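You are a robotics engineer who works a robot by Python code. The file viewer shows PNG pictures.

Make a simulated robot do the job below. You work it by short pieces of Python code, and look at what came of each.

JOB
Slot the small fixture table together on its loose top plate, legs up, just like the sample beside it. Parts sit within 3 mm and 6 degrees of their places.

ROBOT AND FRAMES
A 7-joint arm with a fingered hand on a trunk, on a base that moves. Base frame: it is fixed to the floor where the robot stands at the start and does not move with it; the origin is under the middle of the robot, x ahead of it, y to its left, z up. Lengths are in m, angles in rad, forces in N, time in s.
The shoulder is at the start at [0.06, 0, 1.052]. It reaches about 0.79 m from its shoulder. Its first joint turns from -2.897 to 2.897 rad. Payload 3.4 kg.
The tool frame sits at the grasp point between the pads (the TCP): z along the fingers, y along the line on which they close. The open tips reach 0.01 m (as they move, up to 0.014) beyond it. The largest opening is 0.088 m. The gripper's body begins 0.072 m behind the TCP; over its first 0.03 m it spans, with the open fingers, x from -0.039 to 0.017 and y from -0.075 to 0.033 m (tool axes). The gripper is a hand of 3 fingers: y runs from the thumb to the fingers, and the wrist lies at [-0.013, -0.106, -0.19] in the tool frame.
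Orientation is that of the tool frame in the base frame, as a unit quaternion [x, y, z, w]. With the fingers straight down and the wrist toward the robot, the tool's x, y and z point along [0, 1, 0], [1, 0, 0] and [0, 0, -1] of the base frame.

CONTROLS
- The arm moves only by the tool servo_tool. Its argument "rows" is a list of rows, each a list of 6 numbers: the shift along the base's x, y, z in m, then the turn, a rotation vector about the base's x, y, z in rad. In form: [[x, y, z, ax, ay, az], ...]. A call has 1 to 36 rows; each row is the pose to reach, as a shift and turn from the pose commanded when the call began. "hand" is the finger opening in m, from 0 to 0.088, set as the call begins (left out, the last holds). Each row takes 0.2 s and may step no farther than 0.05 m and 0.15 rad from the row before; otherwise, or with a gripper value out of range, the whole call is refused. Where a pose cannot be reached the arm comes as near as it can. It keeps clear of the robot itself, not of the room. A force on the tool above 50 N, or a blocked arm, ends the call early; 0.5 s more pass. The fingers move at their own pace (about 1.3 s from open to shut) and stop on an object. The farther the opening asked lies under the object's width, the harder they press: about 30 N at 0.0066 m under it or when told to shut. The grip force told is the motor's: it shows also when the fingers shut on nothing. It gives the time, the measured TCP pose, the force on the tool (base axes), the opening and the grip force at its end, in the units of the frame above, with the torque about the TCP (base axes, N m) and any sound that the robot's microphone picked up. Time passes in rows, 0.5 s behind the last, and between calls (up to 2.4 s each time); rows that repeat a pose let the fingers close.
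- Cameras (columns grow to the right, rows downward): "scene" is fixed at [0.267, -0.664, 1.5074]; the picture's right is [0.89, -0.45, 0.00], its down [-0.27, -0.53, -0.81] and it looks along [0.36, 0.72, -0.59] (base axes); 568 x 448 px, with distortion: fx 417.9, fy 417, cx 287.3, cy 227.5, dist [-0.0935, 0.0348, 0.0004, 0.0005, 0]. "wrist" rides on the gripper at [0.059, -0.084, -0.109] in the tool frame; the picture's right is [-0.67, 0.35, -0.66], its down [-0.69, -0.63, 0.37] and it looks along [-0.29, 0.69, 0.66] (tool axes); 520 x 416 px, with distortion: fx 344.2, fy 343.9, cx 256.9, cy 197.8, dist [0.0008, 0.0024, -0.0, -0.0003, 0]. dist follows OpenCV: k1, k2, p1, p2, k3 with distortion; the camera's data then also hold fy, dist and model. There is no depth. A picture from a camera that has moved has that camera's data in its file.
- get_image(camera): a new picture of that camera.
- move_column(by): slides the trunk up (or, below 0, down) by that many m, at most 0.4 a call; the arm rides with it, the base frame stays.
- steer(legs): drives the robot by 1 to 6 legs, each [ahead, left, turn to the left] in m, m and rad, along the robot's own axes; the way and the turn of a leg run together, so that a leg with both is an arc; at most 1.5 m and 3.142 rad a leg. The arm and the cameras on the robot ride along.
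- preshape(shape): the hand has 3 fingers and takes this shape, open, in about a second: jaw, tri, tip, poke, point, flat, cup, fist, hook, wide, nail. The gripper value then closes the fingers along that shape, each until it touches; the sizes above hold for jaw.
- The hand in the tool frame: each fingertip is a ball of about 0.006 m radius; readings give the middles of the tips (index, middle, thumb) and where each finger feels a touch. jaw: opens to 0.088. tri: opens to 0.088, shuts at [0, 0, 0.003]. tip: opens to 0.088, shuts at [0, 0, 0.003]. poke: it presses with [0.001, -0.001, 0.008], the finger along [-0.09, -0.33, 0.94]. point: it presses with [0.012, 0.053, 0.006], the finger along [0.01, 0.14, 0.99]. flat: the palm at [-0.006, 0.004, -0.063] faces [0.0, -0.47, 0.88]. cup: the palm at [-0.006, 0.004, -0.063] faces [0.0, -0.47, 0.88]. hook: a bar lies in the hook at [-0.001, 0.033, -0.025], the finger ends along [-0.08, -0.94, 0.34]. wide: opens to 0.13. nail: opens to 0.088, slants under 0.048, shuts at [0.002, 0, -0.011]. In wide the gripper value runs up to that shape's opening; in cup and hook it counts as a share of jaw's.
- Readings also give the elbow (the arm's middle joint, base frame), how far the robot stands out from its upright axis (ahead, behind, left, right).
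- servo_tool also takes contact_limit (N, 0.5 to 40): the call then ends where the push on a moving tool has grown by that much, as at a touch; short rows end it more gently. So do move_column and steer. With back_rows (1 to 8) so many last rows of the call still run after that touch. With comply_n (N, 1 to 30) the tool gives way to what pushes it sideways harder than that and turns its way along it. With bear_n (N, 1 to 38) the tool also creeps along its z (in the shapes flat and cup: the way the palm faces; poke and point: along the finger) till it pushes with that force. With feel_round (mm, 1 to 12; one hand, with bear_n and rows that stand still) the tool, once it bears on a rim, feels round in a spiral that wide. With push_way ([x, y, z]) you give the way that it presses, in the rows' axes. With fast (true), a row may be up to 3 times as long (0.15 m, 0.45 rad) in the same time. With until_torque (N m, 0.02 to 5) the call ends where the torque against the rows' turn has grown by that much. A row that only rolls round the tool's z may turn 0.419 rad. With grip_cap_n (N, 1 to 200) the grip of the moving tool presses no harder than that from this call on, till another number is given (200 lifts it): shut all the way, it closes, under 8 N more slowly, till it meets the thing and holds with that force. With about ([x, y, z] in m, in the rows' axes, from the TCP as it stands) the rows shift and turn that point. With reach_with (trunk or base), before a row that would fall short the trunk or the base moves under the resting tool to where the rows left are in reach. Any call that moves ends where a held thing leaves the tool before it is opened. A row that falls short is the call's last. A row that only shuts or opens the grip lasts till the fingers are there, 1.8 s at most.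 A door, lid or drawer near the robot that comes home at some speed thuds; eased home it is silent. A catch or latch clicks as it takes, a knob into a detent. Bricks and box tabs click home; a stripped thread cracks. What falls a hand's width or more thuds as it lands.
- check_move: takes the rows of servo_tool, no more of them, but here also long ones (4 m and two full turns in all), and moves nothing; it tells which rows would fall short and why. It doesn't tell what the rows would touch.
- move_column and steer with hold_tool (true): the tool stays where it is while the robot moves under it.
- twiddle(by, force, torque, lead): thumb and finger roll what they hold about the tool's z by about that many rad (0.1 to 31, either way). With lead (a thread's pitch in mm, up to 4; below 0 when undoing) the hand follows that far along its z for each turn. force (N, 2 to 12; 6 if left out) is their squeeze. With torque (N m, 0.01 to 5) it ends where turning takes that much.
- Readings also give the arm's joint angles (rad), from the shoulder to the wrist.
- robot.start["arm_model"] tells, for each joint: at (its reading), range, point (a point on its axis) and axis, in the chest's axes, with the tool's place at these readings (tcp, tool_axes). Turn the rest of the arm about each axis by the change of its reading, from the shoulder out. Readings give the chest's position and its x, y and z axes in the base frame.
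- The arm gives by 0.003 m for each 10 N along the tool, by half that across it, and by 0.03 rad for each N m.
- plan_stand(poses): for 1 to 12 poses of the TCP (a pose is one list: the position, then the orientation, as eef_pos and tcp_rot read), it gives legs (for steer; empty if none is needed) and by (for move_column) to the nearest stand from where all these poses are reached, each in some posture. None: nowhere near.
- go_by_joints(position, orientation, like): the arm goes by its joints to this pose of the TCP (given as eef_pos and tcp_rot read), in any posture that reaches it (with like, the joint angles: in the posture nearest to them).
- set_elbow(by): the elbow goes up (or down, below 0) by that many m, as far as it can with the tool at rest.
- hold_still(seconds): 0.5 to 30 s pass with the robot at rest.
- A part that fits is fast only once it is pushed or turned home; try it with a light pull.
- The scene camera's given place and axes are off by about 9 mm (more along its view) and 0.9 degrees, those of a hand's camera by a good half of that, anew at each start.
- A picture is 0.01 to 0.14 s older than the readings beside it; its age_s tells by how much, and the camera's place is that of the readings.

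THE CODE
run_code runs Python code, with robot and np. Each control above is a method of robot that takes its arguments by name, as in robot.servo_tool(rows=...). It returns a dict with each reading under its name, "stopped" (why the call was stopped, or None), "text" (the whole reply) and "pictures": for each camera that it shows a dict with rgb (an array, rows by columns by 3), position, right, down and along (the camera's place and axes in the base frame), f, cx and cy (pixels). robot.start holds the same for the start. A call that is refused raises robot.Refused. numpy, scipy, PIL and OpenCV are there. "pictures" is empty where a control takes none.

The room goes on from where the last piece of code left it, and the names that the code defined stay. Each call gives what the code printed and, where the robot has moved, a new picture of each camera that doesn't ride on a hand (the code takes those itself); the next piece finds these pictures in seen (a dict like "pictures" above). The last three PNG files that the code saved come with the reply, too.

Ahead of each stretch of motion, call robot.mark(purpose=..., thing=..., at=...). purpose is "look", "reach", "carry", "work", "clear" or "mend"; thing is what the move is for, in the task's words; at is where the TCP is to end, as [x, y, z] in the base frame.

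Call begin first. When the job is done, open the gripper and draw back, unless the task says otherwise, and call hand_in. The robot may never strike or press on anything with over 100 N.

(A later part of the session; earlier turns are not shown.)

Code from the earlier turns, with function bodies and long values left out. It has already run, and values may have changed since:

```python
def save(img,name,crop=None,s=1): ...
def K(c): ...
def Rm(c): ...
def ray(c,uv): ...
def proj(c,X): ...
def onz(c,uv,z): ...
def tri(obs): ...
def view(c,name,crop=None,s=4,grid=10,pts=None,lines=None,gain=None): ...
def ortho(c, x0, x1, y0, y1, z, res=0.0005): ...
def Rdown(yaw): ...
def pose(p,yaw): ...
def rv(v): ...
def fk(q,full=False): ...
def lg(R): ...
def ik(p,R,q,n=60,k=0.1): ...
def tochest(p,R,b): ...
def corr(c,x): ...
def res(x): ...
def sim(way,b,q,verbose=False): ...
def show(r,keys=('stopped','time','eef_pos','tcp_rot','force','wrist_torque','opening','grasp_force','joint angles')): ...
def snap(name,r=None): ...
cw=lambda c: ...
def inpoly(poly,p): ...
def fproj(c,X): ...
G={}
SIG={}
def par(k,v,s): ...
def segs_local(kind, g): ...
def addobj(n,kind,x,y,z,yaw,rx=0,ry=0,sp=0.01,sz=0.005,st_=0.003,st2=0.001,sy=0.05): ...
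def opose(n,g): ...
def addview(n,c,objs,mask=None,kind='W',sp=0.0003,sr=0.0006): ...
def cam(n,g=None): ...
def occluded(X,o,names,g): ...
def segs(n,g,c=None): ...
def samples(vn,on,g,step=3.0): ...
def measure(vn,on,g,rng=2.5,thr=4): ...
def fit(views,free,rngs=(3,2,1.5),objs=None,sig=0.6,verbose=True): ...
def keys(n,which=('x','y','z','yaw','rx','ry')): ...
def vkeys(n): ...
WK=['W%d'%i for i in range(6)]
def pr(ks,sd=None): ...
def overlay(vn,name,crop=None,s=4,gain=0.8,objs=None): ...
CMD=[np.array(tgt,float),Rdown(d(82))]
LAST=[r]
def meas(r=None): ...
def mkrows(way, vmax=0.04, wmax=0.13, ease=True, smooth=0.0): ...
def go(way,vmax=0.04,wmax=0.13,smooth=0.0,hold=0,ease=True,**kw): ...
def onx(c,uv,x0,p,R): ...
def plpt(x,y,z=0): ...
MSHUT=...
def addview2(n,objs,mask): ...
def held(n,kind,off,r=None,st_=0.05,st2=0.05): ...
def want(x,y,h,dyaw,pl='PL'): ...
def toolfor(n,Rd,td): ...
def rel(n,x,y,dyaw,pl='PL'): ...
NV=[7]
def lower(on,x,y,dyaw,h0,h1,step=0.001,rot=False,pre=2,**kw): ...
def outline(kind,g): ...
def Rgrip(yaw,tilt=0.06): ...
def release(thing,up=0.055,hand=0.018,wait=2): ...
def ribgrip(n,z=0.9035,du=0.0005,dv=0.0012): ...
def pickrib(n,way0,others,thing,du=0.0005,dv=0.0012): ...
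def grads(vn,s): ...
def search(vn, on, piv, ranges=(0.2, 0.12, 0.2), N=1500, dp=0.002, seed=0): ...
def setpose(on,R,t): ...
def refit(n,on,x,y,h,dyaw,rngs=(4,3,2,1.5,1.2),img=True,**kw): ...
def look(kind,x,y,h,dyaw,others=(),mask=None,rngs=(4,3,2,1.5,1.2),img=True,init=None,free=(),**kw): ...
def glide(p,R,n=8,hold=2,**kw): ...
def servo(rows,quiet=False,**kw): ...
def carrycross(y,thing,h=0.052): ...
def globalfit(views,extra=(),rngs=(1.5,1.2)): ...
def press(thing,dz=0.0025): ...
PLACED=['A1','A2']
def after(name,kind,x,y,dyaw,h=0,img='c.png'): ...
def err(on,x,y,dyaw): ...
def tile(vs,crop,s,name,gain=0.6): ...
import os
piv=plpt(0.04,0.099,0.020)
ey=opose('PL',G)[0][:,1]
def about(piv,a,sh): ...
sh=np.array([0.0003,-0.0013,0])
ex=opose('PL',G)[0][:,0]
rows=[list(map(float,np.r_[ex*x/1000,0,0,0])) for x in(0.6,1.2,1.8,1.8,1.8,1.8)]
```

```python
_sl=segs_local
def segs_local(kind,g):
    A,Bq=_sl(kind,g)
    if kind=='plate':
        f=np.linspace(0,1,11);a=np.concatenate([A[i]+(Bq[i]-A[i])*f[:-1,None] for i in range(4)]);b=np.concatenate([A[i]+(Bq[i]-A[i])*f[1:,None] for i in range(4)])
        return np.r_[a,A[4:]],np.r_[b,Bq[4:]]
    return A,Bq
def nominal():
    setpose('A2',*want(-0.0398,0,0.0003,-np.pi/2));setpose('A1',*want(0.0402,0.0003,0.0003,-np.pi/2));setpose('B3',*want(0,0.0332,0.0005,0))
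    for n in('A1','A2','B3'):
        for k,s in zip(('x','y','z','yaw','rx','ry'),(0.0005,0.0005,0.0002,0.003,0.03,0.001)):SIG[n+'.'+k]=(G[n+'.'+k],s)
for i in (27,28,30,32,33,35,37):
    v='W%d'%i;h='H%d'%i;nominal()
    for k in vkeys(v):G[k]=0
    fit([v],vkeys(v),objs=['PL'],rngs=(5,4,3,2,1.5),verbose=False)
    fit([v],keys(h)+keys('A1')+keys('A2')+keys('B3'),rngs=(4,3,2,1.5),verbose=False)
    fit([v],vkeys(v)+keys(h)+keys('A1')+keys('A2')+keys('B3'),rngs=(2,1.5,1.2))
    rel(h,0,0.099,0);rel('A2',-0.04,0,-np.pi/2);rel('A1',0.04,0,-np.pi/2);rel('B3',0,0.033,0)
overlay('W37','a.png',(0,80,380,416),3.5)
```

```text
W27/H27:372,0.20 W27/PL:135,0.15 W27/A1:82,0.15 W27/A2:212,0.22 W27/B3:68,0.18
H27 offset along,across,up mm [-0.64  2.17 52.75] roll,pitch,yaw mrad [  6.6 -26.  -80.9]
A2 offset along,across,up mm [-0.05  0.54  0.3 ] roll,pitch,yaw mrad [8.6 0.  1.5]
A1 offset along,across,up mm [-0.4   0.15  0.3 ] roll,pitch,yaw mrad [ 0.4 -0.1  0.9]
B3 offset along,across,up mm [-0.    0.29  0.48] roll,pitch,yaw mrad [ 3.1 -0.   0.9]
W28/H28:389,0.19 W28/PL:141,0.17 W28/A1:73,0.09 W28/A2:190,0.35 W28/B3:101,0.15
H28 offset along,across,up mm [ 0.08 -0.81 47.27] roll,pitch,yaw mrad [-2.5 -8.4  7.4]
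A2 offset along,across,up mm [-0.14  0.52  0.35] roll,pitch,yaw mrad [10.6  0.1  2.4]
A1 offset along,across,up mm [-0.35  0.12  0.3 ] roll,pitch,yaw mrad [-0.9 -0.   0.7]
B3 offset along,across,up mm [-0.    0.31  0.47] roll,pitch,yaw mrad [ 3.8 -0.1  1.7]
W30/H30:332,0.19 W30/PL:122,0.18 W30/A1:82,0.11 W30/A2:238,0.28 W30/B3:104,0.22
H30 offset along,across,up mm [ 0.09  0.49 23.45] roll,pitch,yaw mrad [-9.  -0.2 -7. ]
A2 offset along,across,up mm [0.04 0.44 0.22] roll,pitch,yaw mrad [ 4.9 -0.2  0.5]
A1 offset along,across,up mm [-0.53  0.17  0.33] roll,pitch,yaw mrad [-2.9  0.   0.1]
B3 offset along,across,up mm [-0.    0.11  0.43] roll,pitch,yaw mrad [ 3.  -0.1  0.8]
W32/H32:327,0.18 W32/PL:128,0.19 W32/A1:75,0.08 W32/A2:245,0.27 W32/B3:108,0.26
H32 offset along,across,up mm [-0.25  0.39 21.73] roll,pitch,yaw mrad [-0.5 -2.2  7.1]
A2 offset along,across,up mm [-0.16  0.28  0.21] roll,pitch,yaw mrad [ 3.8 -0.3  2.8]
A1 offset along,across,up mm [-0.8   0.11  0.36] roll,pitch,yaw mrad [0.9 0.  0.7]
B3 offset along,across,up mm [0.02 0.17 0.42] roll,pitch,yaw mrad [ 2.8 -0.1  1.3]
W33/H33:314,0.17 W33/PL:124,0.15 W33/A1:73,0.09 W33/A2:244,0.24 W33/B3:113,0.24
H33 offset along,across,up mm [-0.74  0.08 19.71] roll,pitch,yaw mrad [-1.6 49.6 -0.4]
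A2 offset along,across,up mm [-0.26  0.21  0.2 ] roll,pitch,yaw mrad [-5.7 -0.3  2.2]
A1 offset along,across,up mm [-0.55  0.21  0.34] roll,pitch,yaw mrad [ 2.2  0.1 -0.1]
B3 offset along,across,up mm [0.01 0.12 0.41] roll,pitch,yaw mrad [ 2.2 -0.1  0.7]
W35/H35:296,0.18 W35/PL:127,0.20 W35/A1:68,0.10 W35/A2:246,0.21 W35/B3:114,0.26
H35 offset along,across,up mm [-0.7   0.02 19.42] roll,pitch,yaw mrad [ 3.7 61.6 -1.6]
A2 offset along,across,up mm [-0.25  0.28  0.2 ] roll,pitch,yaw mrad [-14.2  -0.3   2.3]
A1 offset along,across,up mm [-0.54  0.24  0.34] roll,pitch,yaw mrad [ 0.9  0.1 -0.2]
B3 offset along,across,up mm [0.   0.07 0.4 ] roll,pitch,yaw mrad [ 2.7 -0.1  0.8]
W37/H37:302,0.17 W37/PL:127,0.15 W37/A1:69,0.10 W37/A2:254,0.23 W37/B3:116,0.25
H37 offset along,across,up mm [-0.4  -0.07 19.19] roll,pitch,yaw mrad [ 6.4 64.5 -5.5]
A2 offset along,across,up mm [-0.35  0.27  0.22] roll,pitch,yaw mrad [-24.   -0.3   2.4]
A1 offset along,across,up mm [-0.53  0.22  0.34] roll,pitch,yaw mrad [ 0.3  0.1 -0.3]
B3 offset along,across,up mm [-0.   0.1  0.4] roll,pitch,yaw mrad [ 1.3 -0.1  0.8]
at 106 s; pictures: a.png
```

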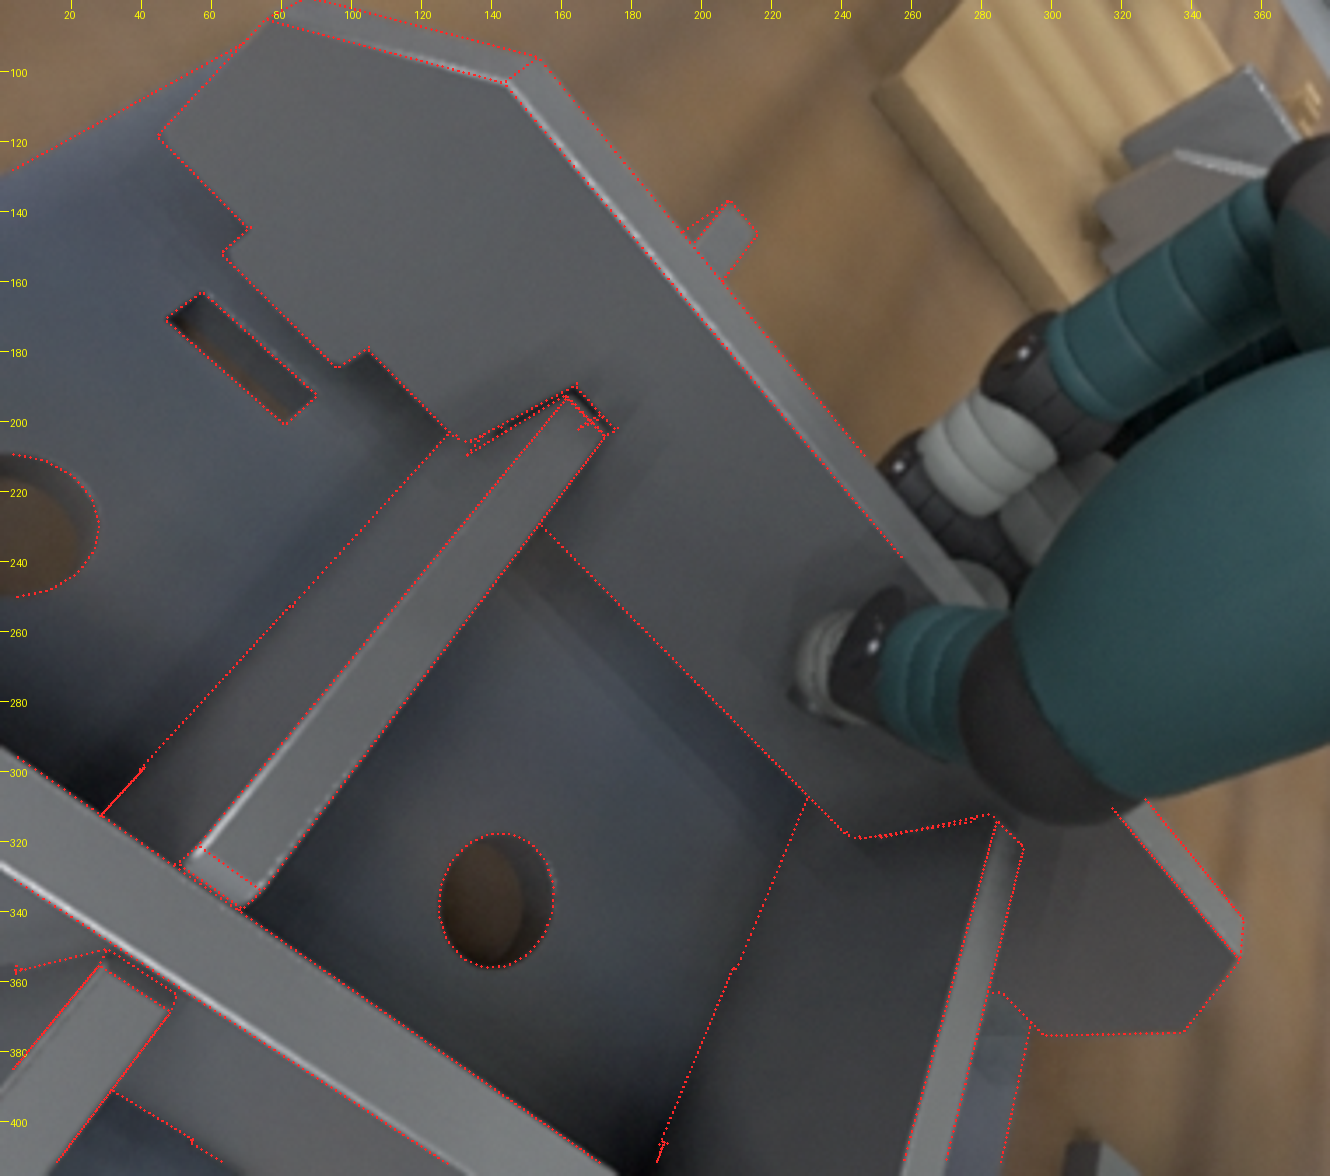

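```python
on='H37'
p,R=toolfor(on,*want(0.0002-0.001,0.0993,0.0235,0.003))
v=np.r_[p-CMD[0],lg(R@CMD[1].T)];print(v)
rows=[list(map(float,v*f+[0,0,z/1000,0,0,0])) for f,z in((0.15,1.5),(0.4,2.5),(0.7,3),(0.9,3),(1,3),(1,2),(1,1),(1,0),(1,0),(1,0))]
r=servo(rows)
def look(kind,x,y,h,dyaw,others=(),mask=None,img=True,init=None,loose=('A1','A2'),**kw):
    n='W%d'%NV[0];on='H%d'%NV[0];NV[0]+=1
    snap(n,LAST[0]);Rd,td=want(x,y,h,dyaw)
    addobj(on,kind,*td,G['PL.yaw']+dyaw,st_=0.05,st2=0.05,sp=0.005)
    addview2(n,[on,'PL']+list(others),MSHUT if mask is None else mask)
    if init: setpose(on,*opose(init,G))
    nominal()
    fit([n],vkeys(n),objs=['PL']+list(others),rngs=(5,4,3),verbose=False)
    search(n,on,CMD[0]+CMD[1]@np.array([0,-0.002,0.002]),**kw)
    fit([n],keys(on)+vkeys(n),rngs=(4,3,2),verbose=False)
    fit([n],keys(on)+vkeys(n)+sum([keys(o) for o in others],[]),rngs=(2,1.5,1.2))
    rel(on,x,y,dyaw);pr(vkeys(n))
    if kind in('inner','outer'):
        Rh,th=opose(on,G);Rp,tp=want(0,0,0,0)
        for o,s in(('A2',-1),('A1',1)):
            Ra,ta=opose(o,G);yy=np.round(y/0.033)*G['p']/2
            fl=Rp.T@((Rh@[s*G['q'],0,0]+th)-(Ra@[-yy,0,0.0215]+ta));ce=Rp.T@((Rh@[s*G['q'],0,0.022]+th)-(Ra@[-yy,0,0.0435]+ta))
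            print(' crossing',o,'dx %.2f dy %.2f dz %.2f'%(fl[0]*1e3,ce[1]*1e3,fl[2]*1e3),'lean %.0f'%(G[o+'.rx']*1e3))
    if img:overlay(n,'a.png',(0,0,520,416),2.5)
    return on
on=look('outer',0,0.099,0.0235,0,others=PLACED,ranges=(0.06,0.06,0.08),dp=0.003)
```

```text
[-0.00215524  0.00078765  0.00457452 -0.01218831 -0.06363892  0.00850338]
stop:  | t 107.6 pos [0.6259, 0.2065, 0.9102] err mm [ 0.5  0.2 -0.1] mrad [-0.1  1.7  2.6] F [-0.56, -0.36, -1.95] T [0.03, 0.11, 0.07] open 0.001 grip 29.9
{'touch': [[0.0046, 0.0015, 0.0012], [-0.0091, 0.0011, 0.0028], [-0.0003, -0.0048, 0.0015]]}
W38/H38:329,0.19 W38/PL:136,0.13 W38/A1:72,0.08 W38/A2:244,0.21 W38/B3:105,0.28
H38 offset along,across,up mm [ 0.51  0.94 22.98] roll,pitch,yaw mrad [  7.3  -0.3 -21.7]
vW38.0=0.47, vW38.1=-0.34, vW38.2=-0.32, vW38.3=1.51, vW38.4=0.73, vW38.5=0.27
 crossing A2 dx -0.01 dy 1.47 dz 1.24 lean -4
 crossing A1 dx 0.12 dy -0.50 dz 1.13 lean 0
at 108 s; pictures: scene, a.png
```

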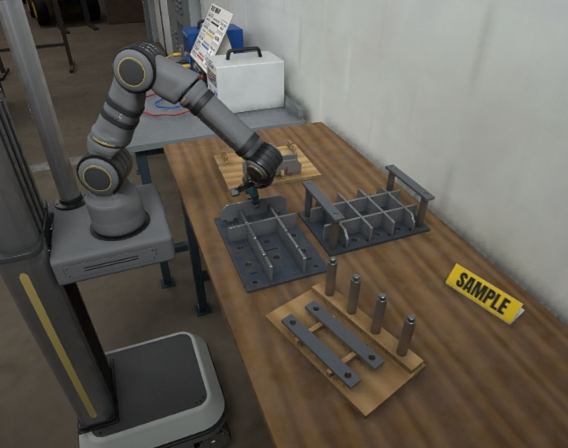

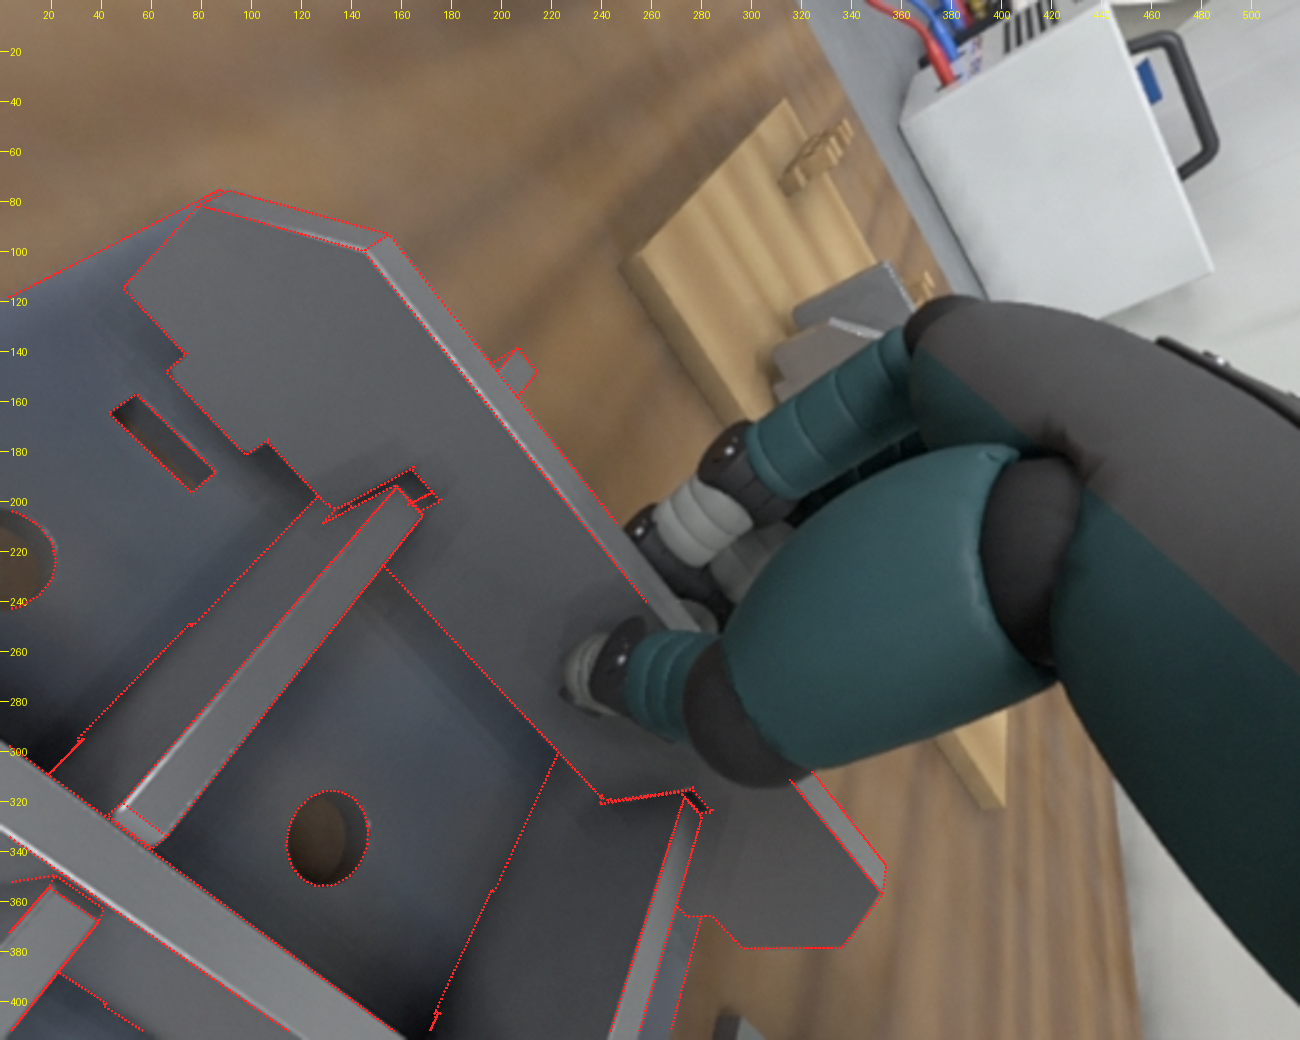

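```python
v=np.array([-0.00005,-0.0005,0,0,0,0.0246])
rows=[list(map(float,v*f+[0,0,-z/1000,0,0,0])) for f,z in((0.3,0),(0.7,0),(1,0),(1,0),(1,0.5),(1,1),(1,1.5),(1,2),(1,3),(1,4),(1,4),(1,4))]
r=servo(rows)
on=look('outer',0,0.099,0.020,0,others=PLACED,ranges=(0.06,0.08,0.06),dp=0.003)
```

```text
stop:  | t 110.1 pos [0.6254, 0.2049, 0.9109] err mm [ 0.  -0.9  4.6] mrad [-1.3  5.2 -3.9] F [-0.21, 0.94, 6.7] T [0.01, 0.03, -0.02] open 0.001 grip 29.7
{'touch': [[0.005, 0.0012, 0.0018], [-0.0092, 0.001, 0.0018], [0.0004, -0.0051, 0.0018]]}
W39/H39:308,0.19 W39/PL:139,0.15 W39/A1:62,0.09 W39/A2:209,0.20 W39/B3:118,0.25
H39 offset along,across,up mm [-2.00e-02  3.10e-01  2.26e+01] roll,pitch,yaw mrad [ 16.    1.9 -47. ]
vW39.0=0.17, vW39.1=-0.05, vW39.2=-0.12, vW39.3=1.01, vW39.4=0.39, vW39.5=-0.03
 crossing A2 dx -0.35 dy 1.86 dz 1.02 lean 0
 crossing A1 dx -0.43 dy -2.17 dz 0.68 lean -1
at 110 s; pictures: scene, a.png
```

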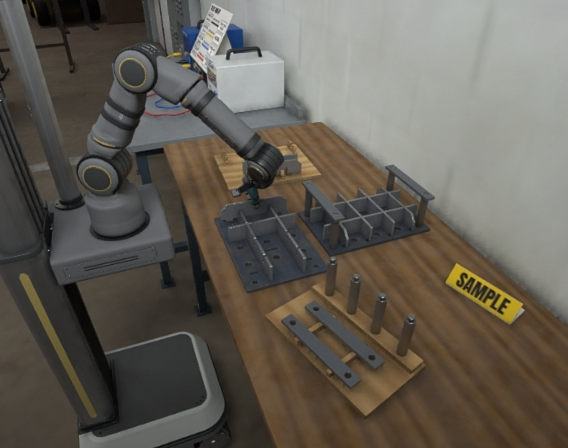

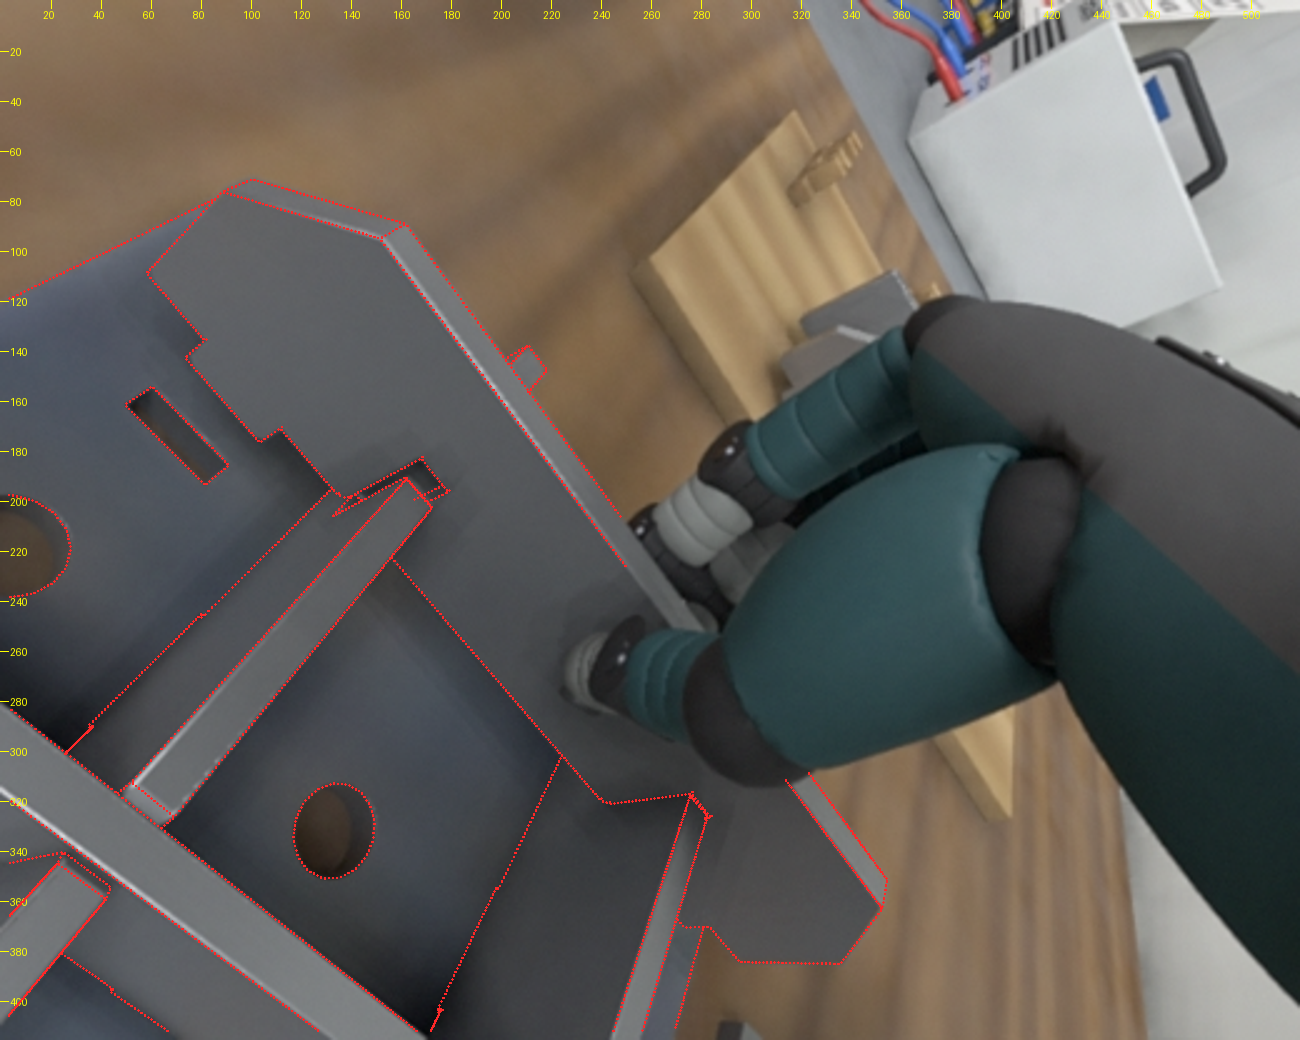

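```python
RCT=rv(np.array([0.7267,-0.8150,-2.2838]))
def inhand(i):
    c=cam('W%d'%i);Rc=np.array([c['right'],c['down'],c['along']]);Rc=rv(-np.array([G[k] for k in WK[:3]]))@Rc
    Rt=Rc.T@RCT;Rh,th=opose('H%d'%i,G);n=Rt.T@Rh[:,1];u=Rt.T@Rh[:,0]
    return np.round([n[0]*1e3,n[2]*1e3,u[2]*1e3]),np.round((Rt[:,1]@want(0,0,0,0)[0][:,0])*-1e3)
for i in (7,8,9,11,13,18,19,22,23,24,27,28,29,30,31,32,33,35,36,37,38,39):print(i,*inhand(i))
```

```text
7 [10. 76. 47.] -997.0
8 [ 16. 100.  46.] -997.0
9 [15. 88. 51.] -996.0
11 [-138.   90.  -30.] -998.0
13 [ 21.  99. -26.] -987.0
18 [18. 98. -8.] -995.0
19 [ 16. 126.  -8.] -995.0
22 [-27.  73.  -4.] -3.0
23 [-27.  72.  -4.] 29.0
24 [-16.  64.   8.] 28.0
27 [-79.  68. -31.] -2.0
28 [-73.  68. -36.] 78.0
29 [ 12.  74. -31.] 70.0
30 [  4.  81. -32.] -14.0
31 [10. 73. 26.] -14.0
32 [15. 78. 22.] -6.0
33 [10. 78. 75.] -8.0
35 [  7.  79. 131.] -3.0
36 [  8.  78. 132.] -3.0
37 [  2.  75. 131.] -3.0
38 [-27.  69. 127.] 14.0
39 [-72.  65. 125.] 32.0
at 110 s; pictures: none, as the robot has not moved
```

```python
rows=[[0,0,z/1000,0,0,a] for z,a in((0.5,-0.02),(1,-0.05),(1.5,-0.078),(1.5,-0.078),(4,-0.078),(7,-0.078),(8,-0.074),(8,-0.064),(8,-0.05),(8,-0.038),(7.3,-0.031),(6.6,-0.029),(6,-0.029),(6,-0.029),(6,-0.029))]
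r=servo(rows)
on=look('outer',0,0.099,0.024,0,others=PLACED,ranges=(0.06,0.06,0.08),dp=0.003);print(inhand(NV[0]-1))
```

```text
stop:  | t 113.2 pos [0.6258, 0.2058, 0.9115] err mm [ 0.4 -0.  -0.8] mrad [-1.1  4.2 -7.1] F [0.08, 0.46, -2.68] T [0.02, 0.03, -0.02] open 0.0006 grip 30.1
{'touch': [[0.0051, 0.0018, 0.0036], [-0.0089, -0.0001, 0.0024], [-0.0003, -0.0053, 0.0016]]}
W40/H40:323,0.19 W40/PL:137,0.11 W40/A1:61,0.08 W40/A2:252,0.22 W40/B3:107,0.28
H40 offset along,across,up mm [-0.04  0.32 23.06] roll,pitch,yaw mrad [ -2.2 -12.6 -96.3]
vW40.0=0.25, vW40.1=-0.03, vW40.2=-0.20, vW40.3=1.05, vW40.4=0.37, vW40.5=-1.02
 crossing A2 dx -0.12 dy 3.97 dz 0.78 lean 3
 crossing A1 dx -0.27 dy -3.69 dz 1.75 lean 10
(array([-85.,  83., 109.]), np.float64(-1.0))
at 113 s; pictures: scene, a.png
```

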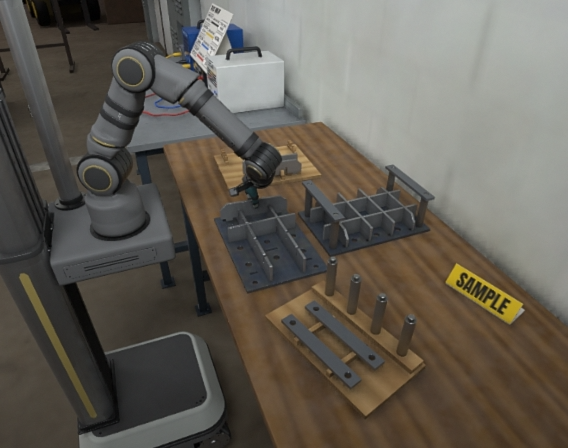

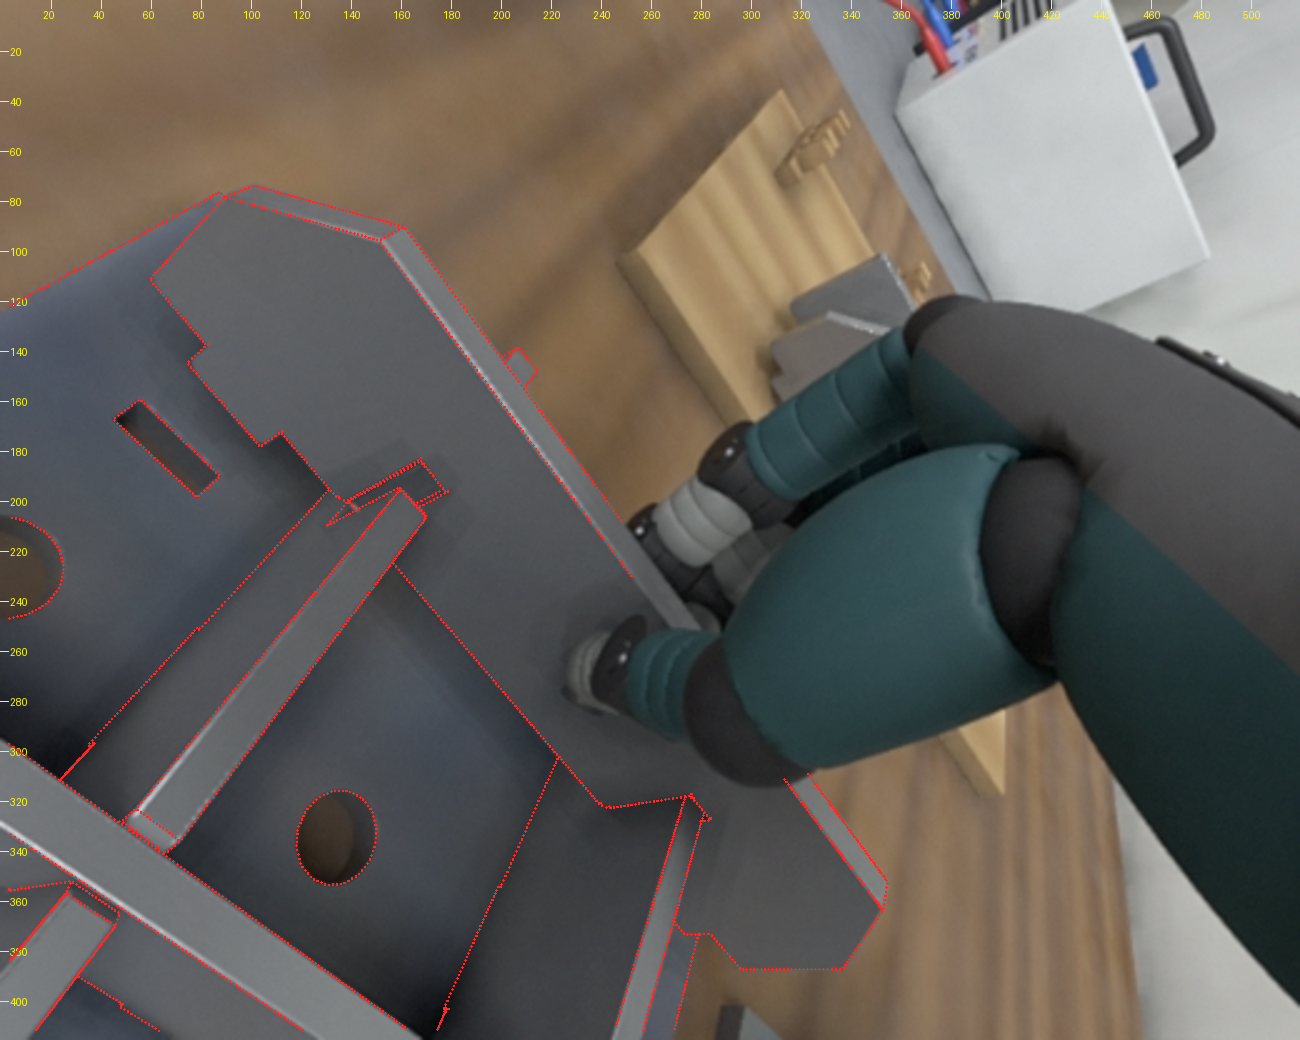

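```python
v=np.array([0.0002,-0.0001,0,0,0.012,0.099])
rows=[list(map(float,v*f+[0,0,z/1000,0,0,0])) for f,z in((0,2),(0.03,3.3),(0.13,3.3),(0.3,3.3),(0.5,3.3),(0.7,3.3),(0.87,3.0),(0.97,2.4),(1,1.8),(1,1.8),(1,1.8))]
r=servo(rows)
on=look('outer',0,0.099,0.025,0,others=PLACED,ranges=(0.06,0.06,0.12),dp=0.003);print(inhand(NV[0]-1))
```

```text
stop:  | t 115.5 pos [0.6249, 0.2049, 0.914] err mm [-0.7 -0.8 -0.1] mrad [ 4.2  2.8 -3. ] F [-3.14, 1.27, -6.38] T [0.05, 0.07, -0.03] open 0.0003 grip 29.7
{'touch': [[0.0057, 0.002, 0.0023], [-0.0089, -0.0005, 0.0021], [0.0013, -0.0049, 0.0015]]}
W41/H41:345,0.22 W41/PL:131,0.14 W41/A1:73,0.10 W41/A2:213,0.28 W41/B3:124,0.22
H41 offset along,across,up mm [ 0.38  1.34 24.86] roll,pitch,yaw mrad [  8.6 -27.4 -57.7]
vW41.0=0.03, vW41.1=0.12, vW41.2=-0.46, vW41.3=-0.38, vW41.4=-0.39, vW41.5=0.70
 crossing A2 dx 0.06 dy 3.34 dz 1.97 lean 1
 crossing A1 dx -0.03 dy -1.50 dz 4.10 lean 1
(array([-151.,   83.,   81.]), np.float64(103.0))
at 116 s; pictures: scene, a.png
```

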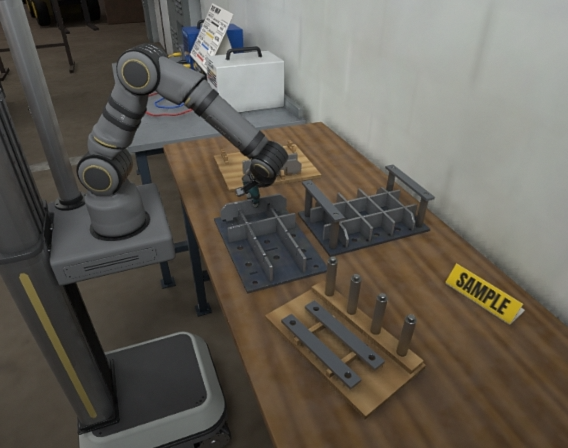

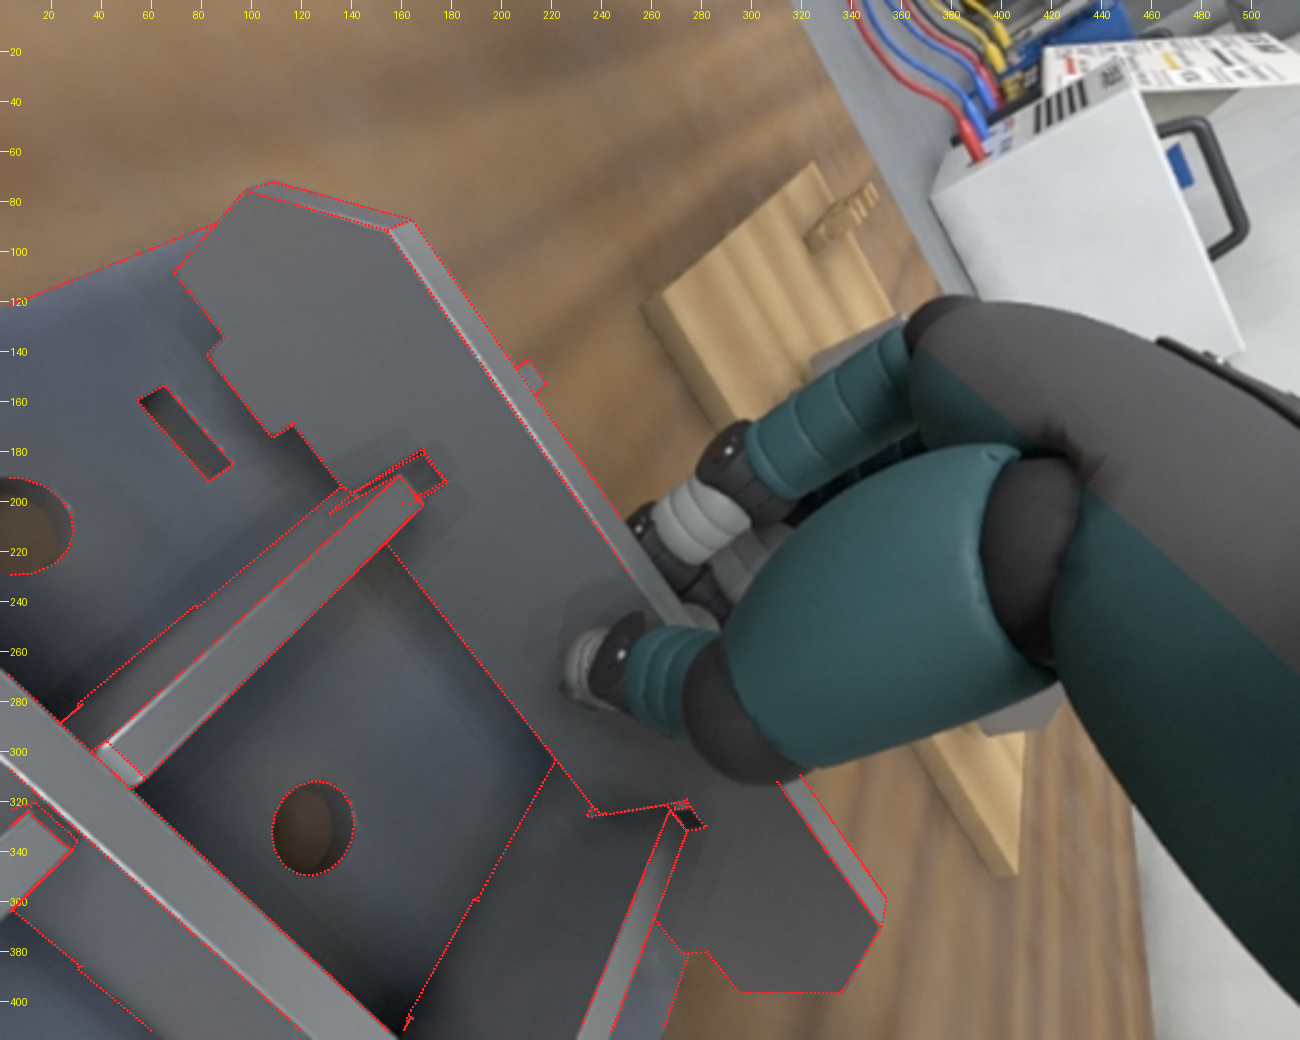

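```python
rows=[list(map(float,np.r_[-ex*x/1000+[0,-0.0003*x,0],0,0,0])) for x in(0.5,1.0,1.3,1.3,1.3,1.3,1.3)]
r=servo(rows)
on=look('outer',0,0.099,0.025,0,others=PLACED,ranges=(0.06,0.06,0.14),dp=0.003);print(inhand(NV[0]-1))
```

```text
stop:  | t 117.0 pos [0.6239, 0.2058, 0.9133] err mm [-0.4  0.3 -0.8] mrad [ 4.2 -3.4 -1.2] F [-0.87, 1.37, -4.59] T [0.04, 0.03, -0.01] open 0.0003 grip 29.8
{'touch': [[0.0065, 0.0016, 0.0027], [-0.0094, -0.0007, 0.0017], [0.0004, -0.0048, 0.0011]]}
W42/H42:337,0.20 W42/PL:136,0.17 W42/A1:69,0.09 W42/A2:214,0.28 W42/B3:125,0.21
H42 offset along,across,up mm [ 0.23  0.66 25.15] roll,pitch,yaw mrad [ 12.7 -36.2 -61.9]
vW42.0=-0.04, vW42.1=-0.06, vW42.2=-0.13, vW42.3=0.66, vW42.4=-0.04, vW42.5=1.60
 crossing A2 dx 0.13 dy 3.12 dz 1.93 lean 7
 crossing A1 dx -0.06 dy -2.39 dz 4.75 lean 8
(array([-154.,   80.,   75.]), np.float64(101.0))
at 117 s; pictures: scene, a.png
```

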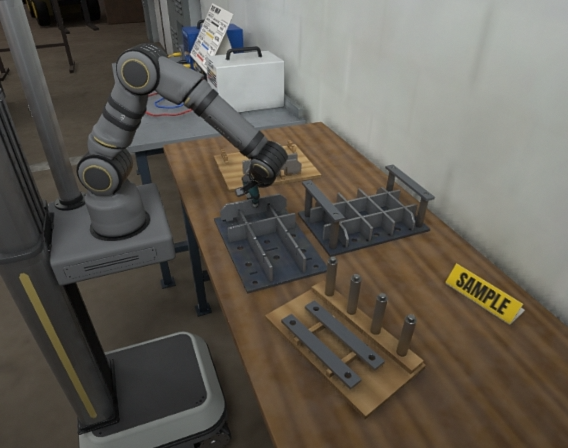

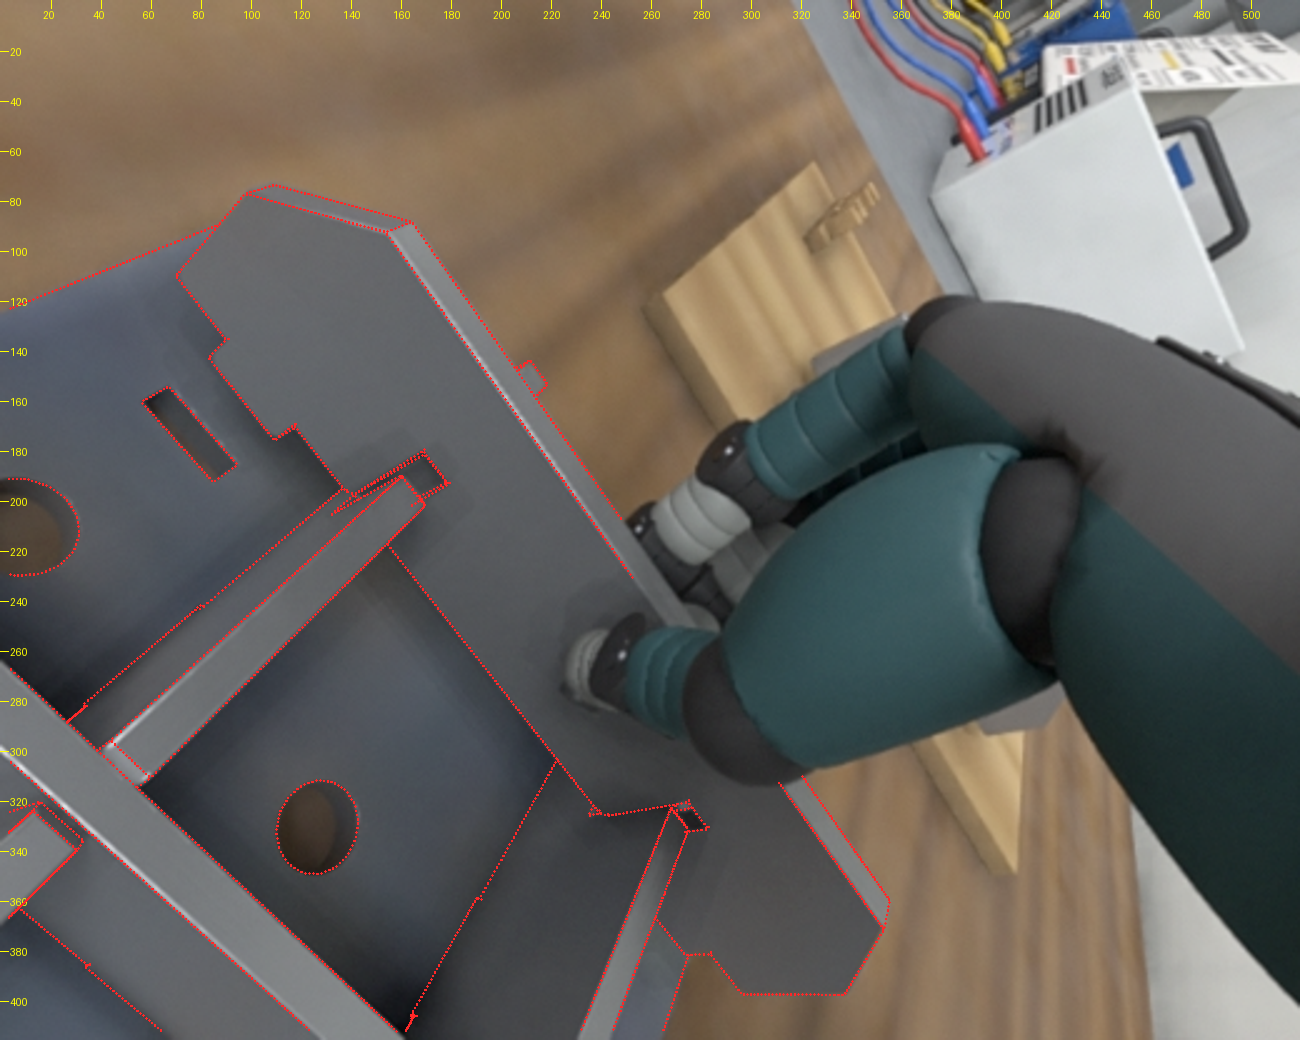

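```python
piv=plpt(-0.04,0.102,0.034);ez=np.array([0,0,1.])
def comp(a,yaw,sh):
    p=piv+rv(a)@(CMD[0]-piv);return list(map(float,np.r_[p-CMD[0]+sh,lg(rv([0,0,yaw])@rv(a))]))
rows=[comp(ey*0.045*f,-0.04*f,np.zeros(3)) for f in(0.3,0.7,1,1)]
rows+=[comp(ey*(0.045+0.0006*z),-0.04,np.array([-0.0003,-0.0003,z/1000])) for z in(1.5,3,5,8,11,14,17,20,23,25,26,26)]
r=servo(rows,contact_limit=4.5)
hh=r['eef_pos'][2]-0.888;print(hh)
on=look('outer',0,0.099,hh,0,others=PLACED,ranges=(0.06,0.08,0.14),dp=0.003);print(inhand(NV[0]-1))
```

```text
stop:  | t 120.4 pos [0.6242, 0.205, 0.9368] err mm [-1.  -0.1 -0.8] mrad [ 3.5 -6.2  0.9] F [-0.4, 0.5, -4.6] T [-0.01, -0.01, 0.02] open 0.0007 grip 30.0
{'touch': [[0.005, 0.002, 0.0024], [-0.0076, 0.0008, 0.0022], [-0.0002, -0.005, 0.0023]]}
0.048799999999999955
W43/H43:390,0.20 W43/PL:136,0.11 W43/A1:80,0.19 W43/A2:185,0.18 W43/B3:95,0.19
H43 offset along,across,up mm [ 0.63 -0.58 47.96] roll,pitch,yaw mrad [  0.9 -22.2 -53.9]
vW43.0=0.21, vW43.1=-0.15, vW43.2=-0.25, vW43.3=0.68, vW43.4=0.13, vW43.5=-0.38
 crossing A2 dx 0.34 dy 1.67 dz 25.28 lean 6
 crossing A1 dx 0.40 dy -3.22 dz 27.01 lean 2
(array([-108.,   85.,   36.]), np.float64(59.0))
at 120 s; pictures: scene, a.png
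```

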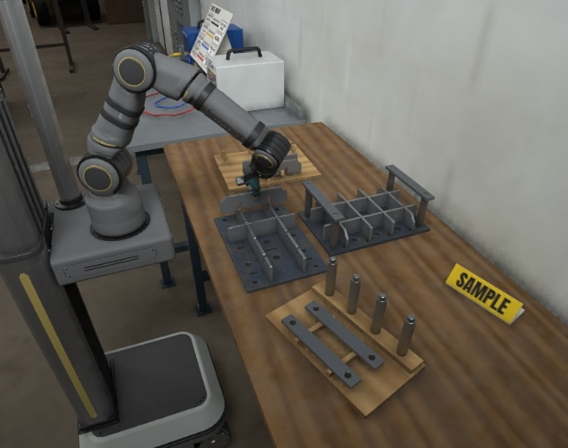

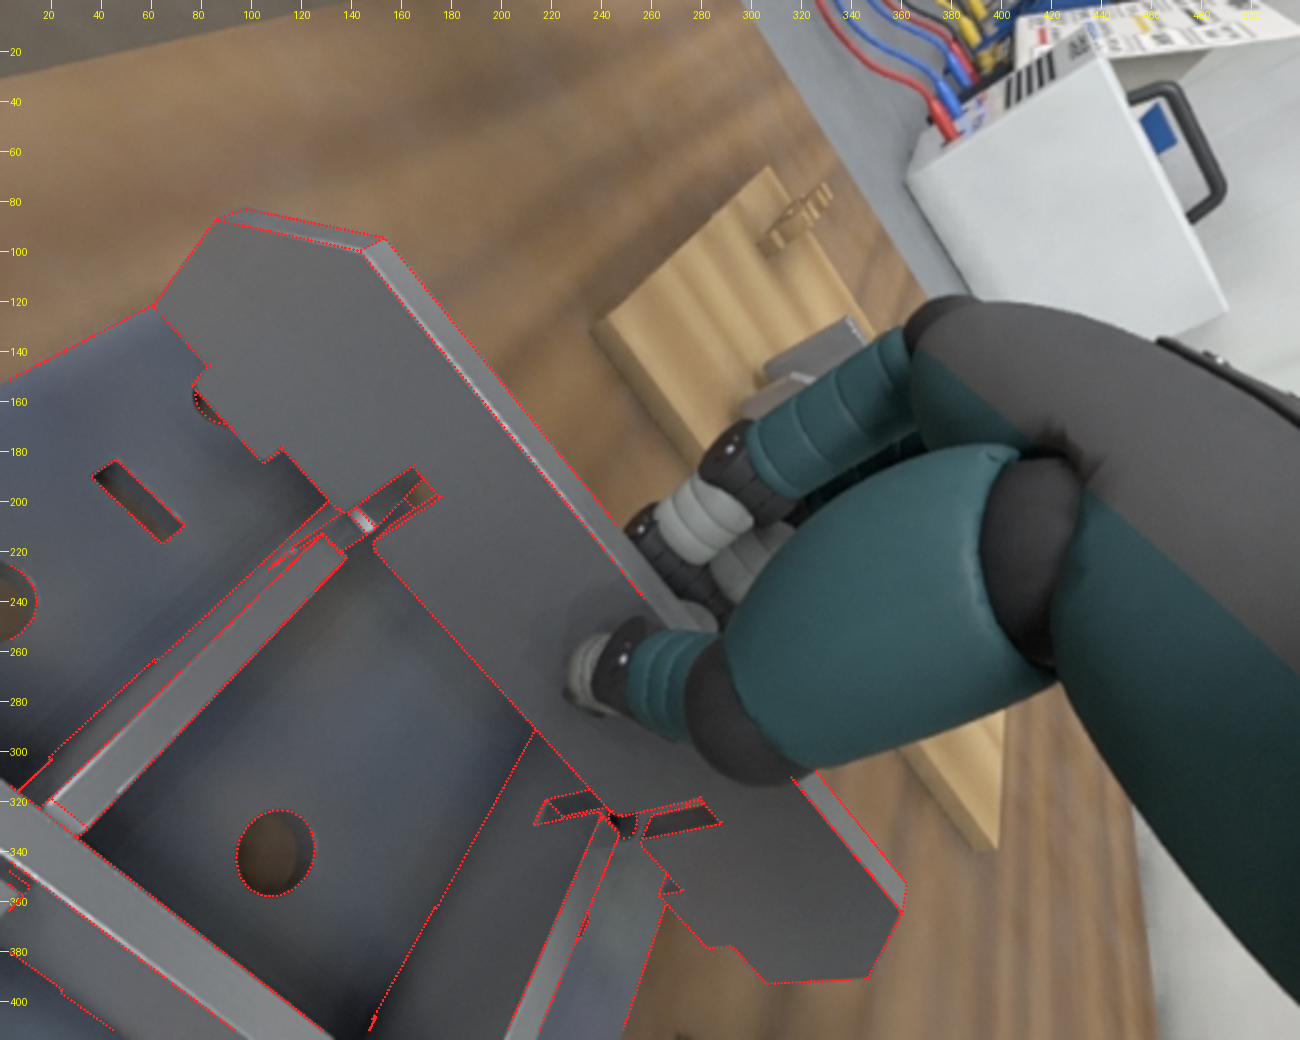

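```python
Rd,td=want(0.004,0.0993,0.0460,0.003);Rd=Rd@rv([0,-0.02,0])
r=glide(*toolfor(on,Rd,td),n=6,hold=4)
on=look('outer',0.004,0.099,0.046,0,others=PLACED,ranges=(0.06,0.06,0.14),dp=0.003);print(inhand(NV[0]-1))
```

```text
stop:  | t 122.5 pos [0.6287, 0.2066, 0.9352] err mm [ 0.   0.8 -0.4] mrad [-0.7 -0.3 -5.8] F [0.23, 0.15, -3.8] T [-0.01, 0.02, 0.06] open 0.0007 grip 29.9
{'touch': [[0.0052, 0.0017, 0.0013], [-0.0082, -0.0005, 0.0021], [0.0004, -0.005, 0.0021]]}
W44/H44:390,0.22 W44/PL:156,0.19 W44/A1:84,0.09 W44/A2:152,0.14 W44/B3:86,0.20
H44 offset along,across,up mm [-0.16  1.03 46.27] roll,pitch,yaw mrad [ -1.  -16.9  -2.2]
vW44.0=-0.08, vW44.1=-0.10, vW44.2=-0.55, vW44.3=0.24, vW44.4=-1.10, vW44.5=0.67
 crossing A2 dx 3.66 dy 1.27 dz 23.82 lean 6
 crossing A1 dx 3.71 dy 0.56 dz 25.13 lean 2
(array([-108.,   84.,   35.]), np.float64(110.0))
at 123 s; pictures: scene, a.png
```

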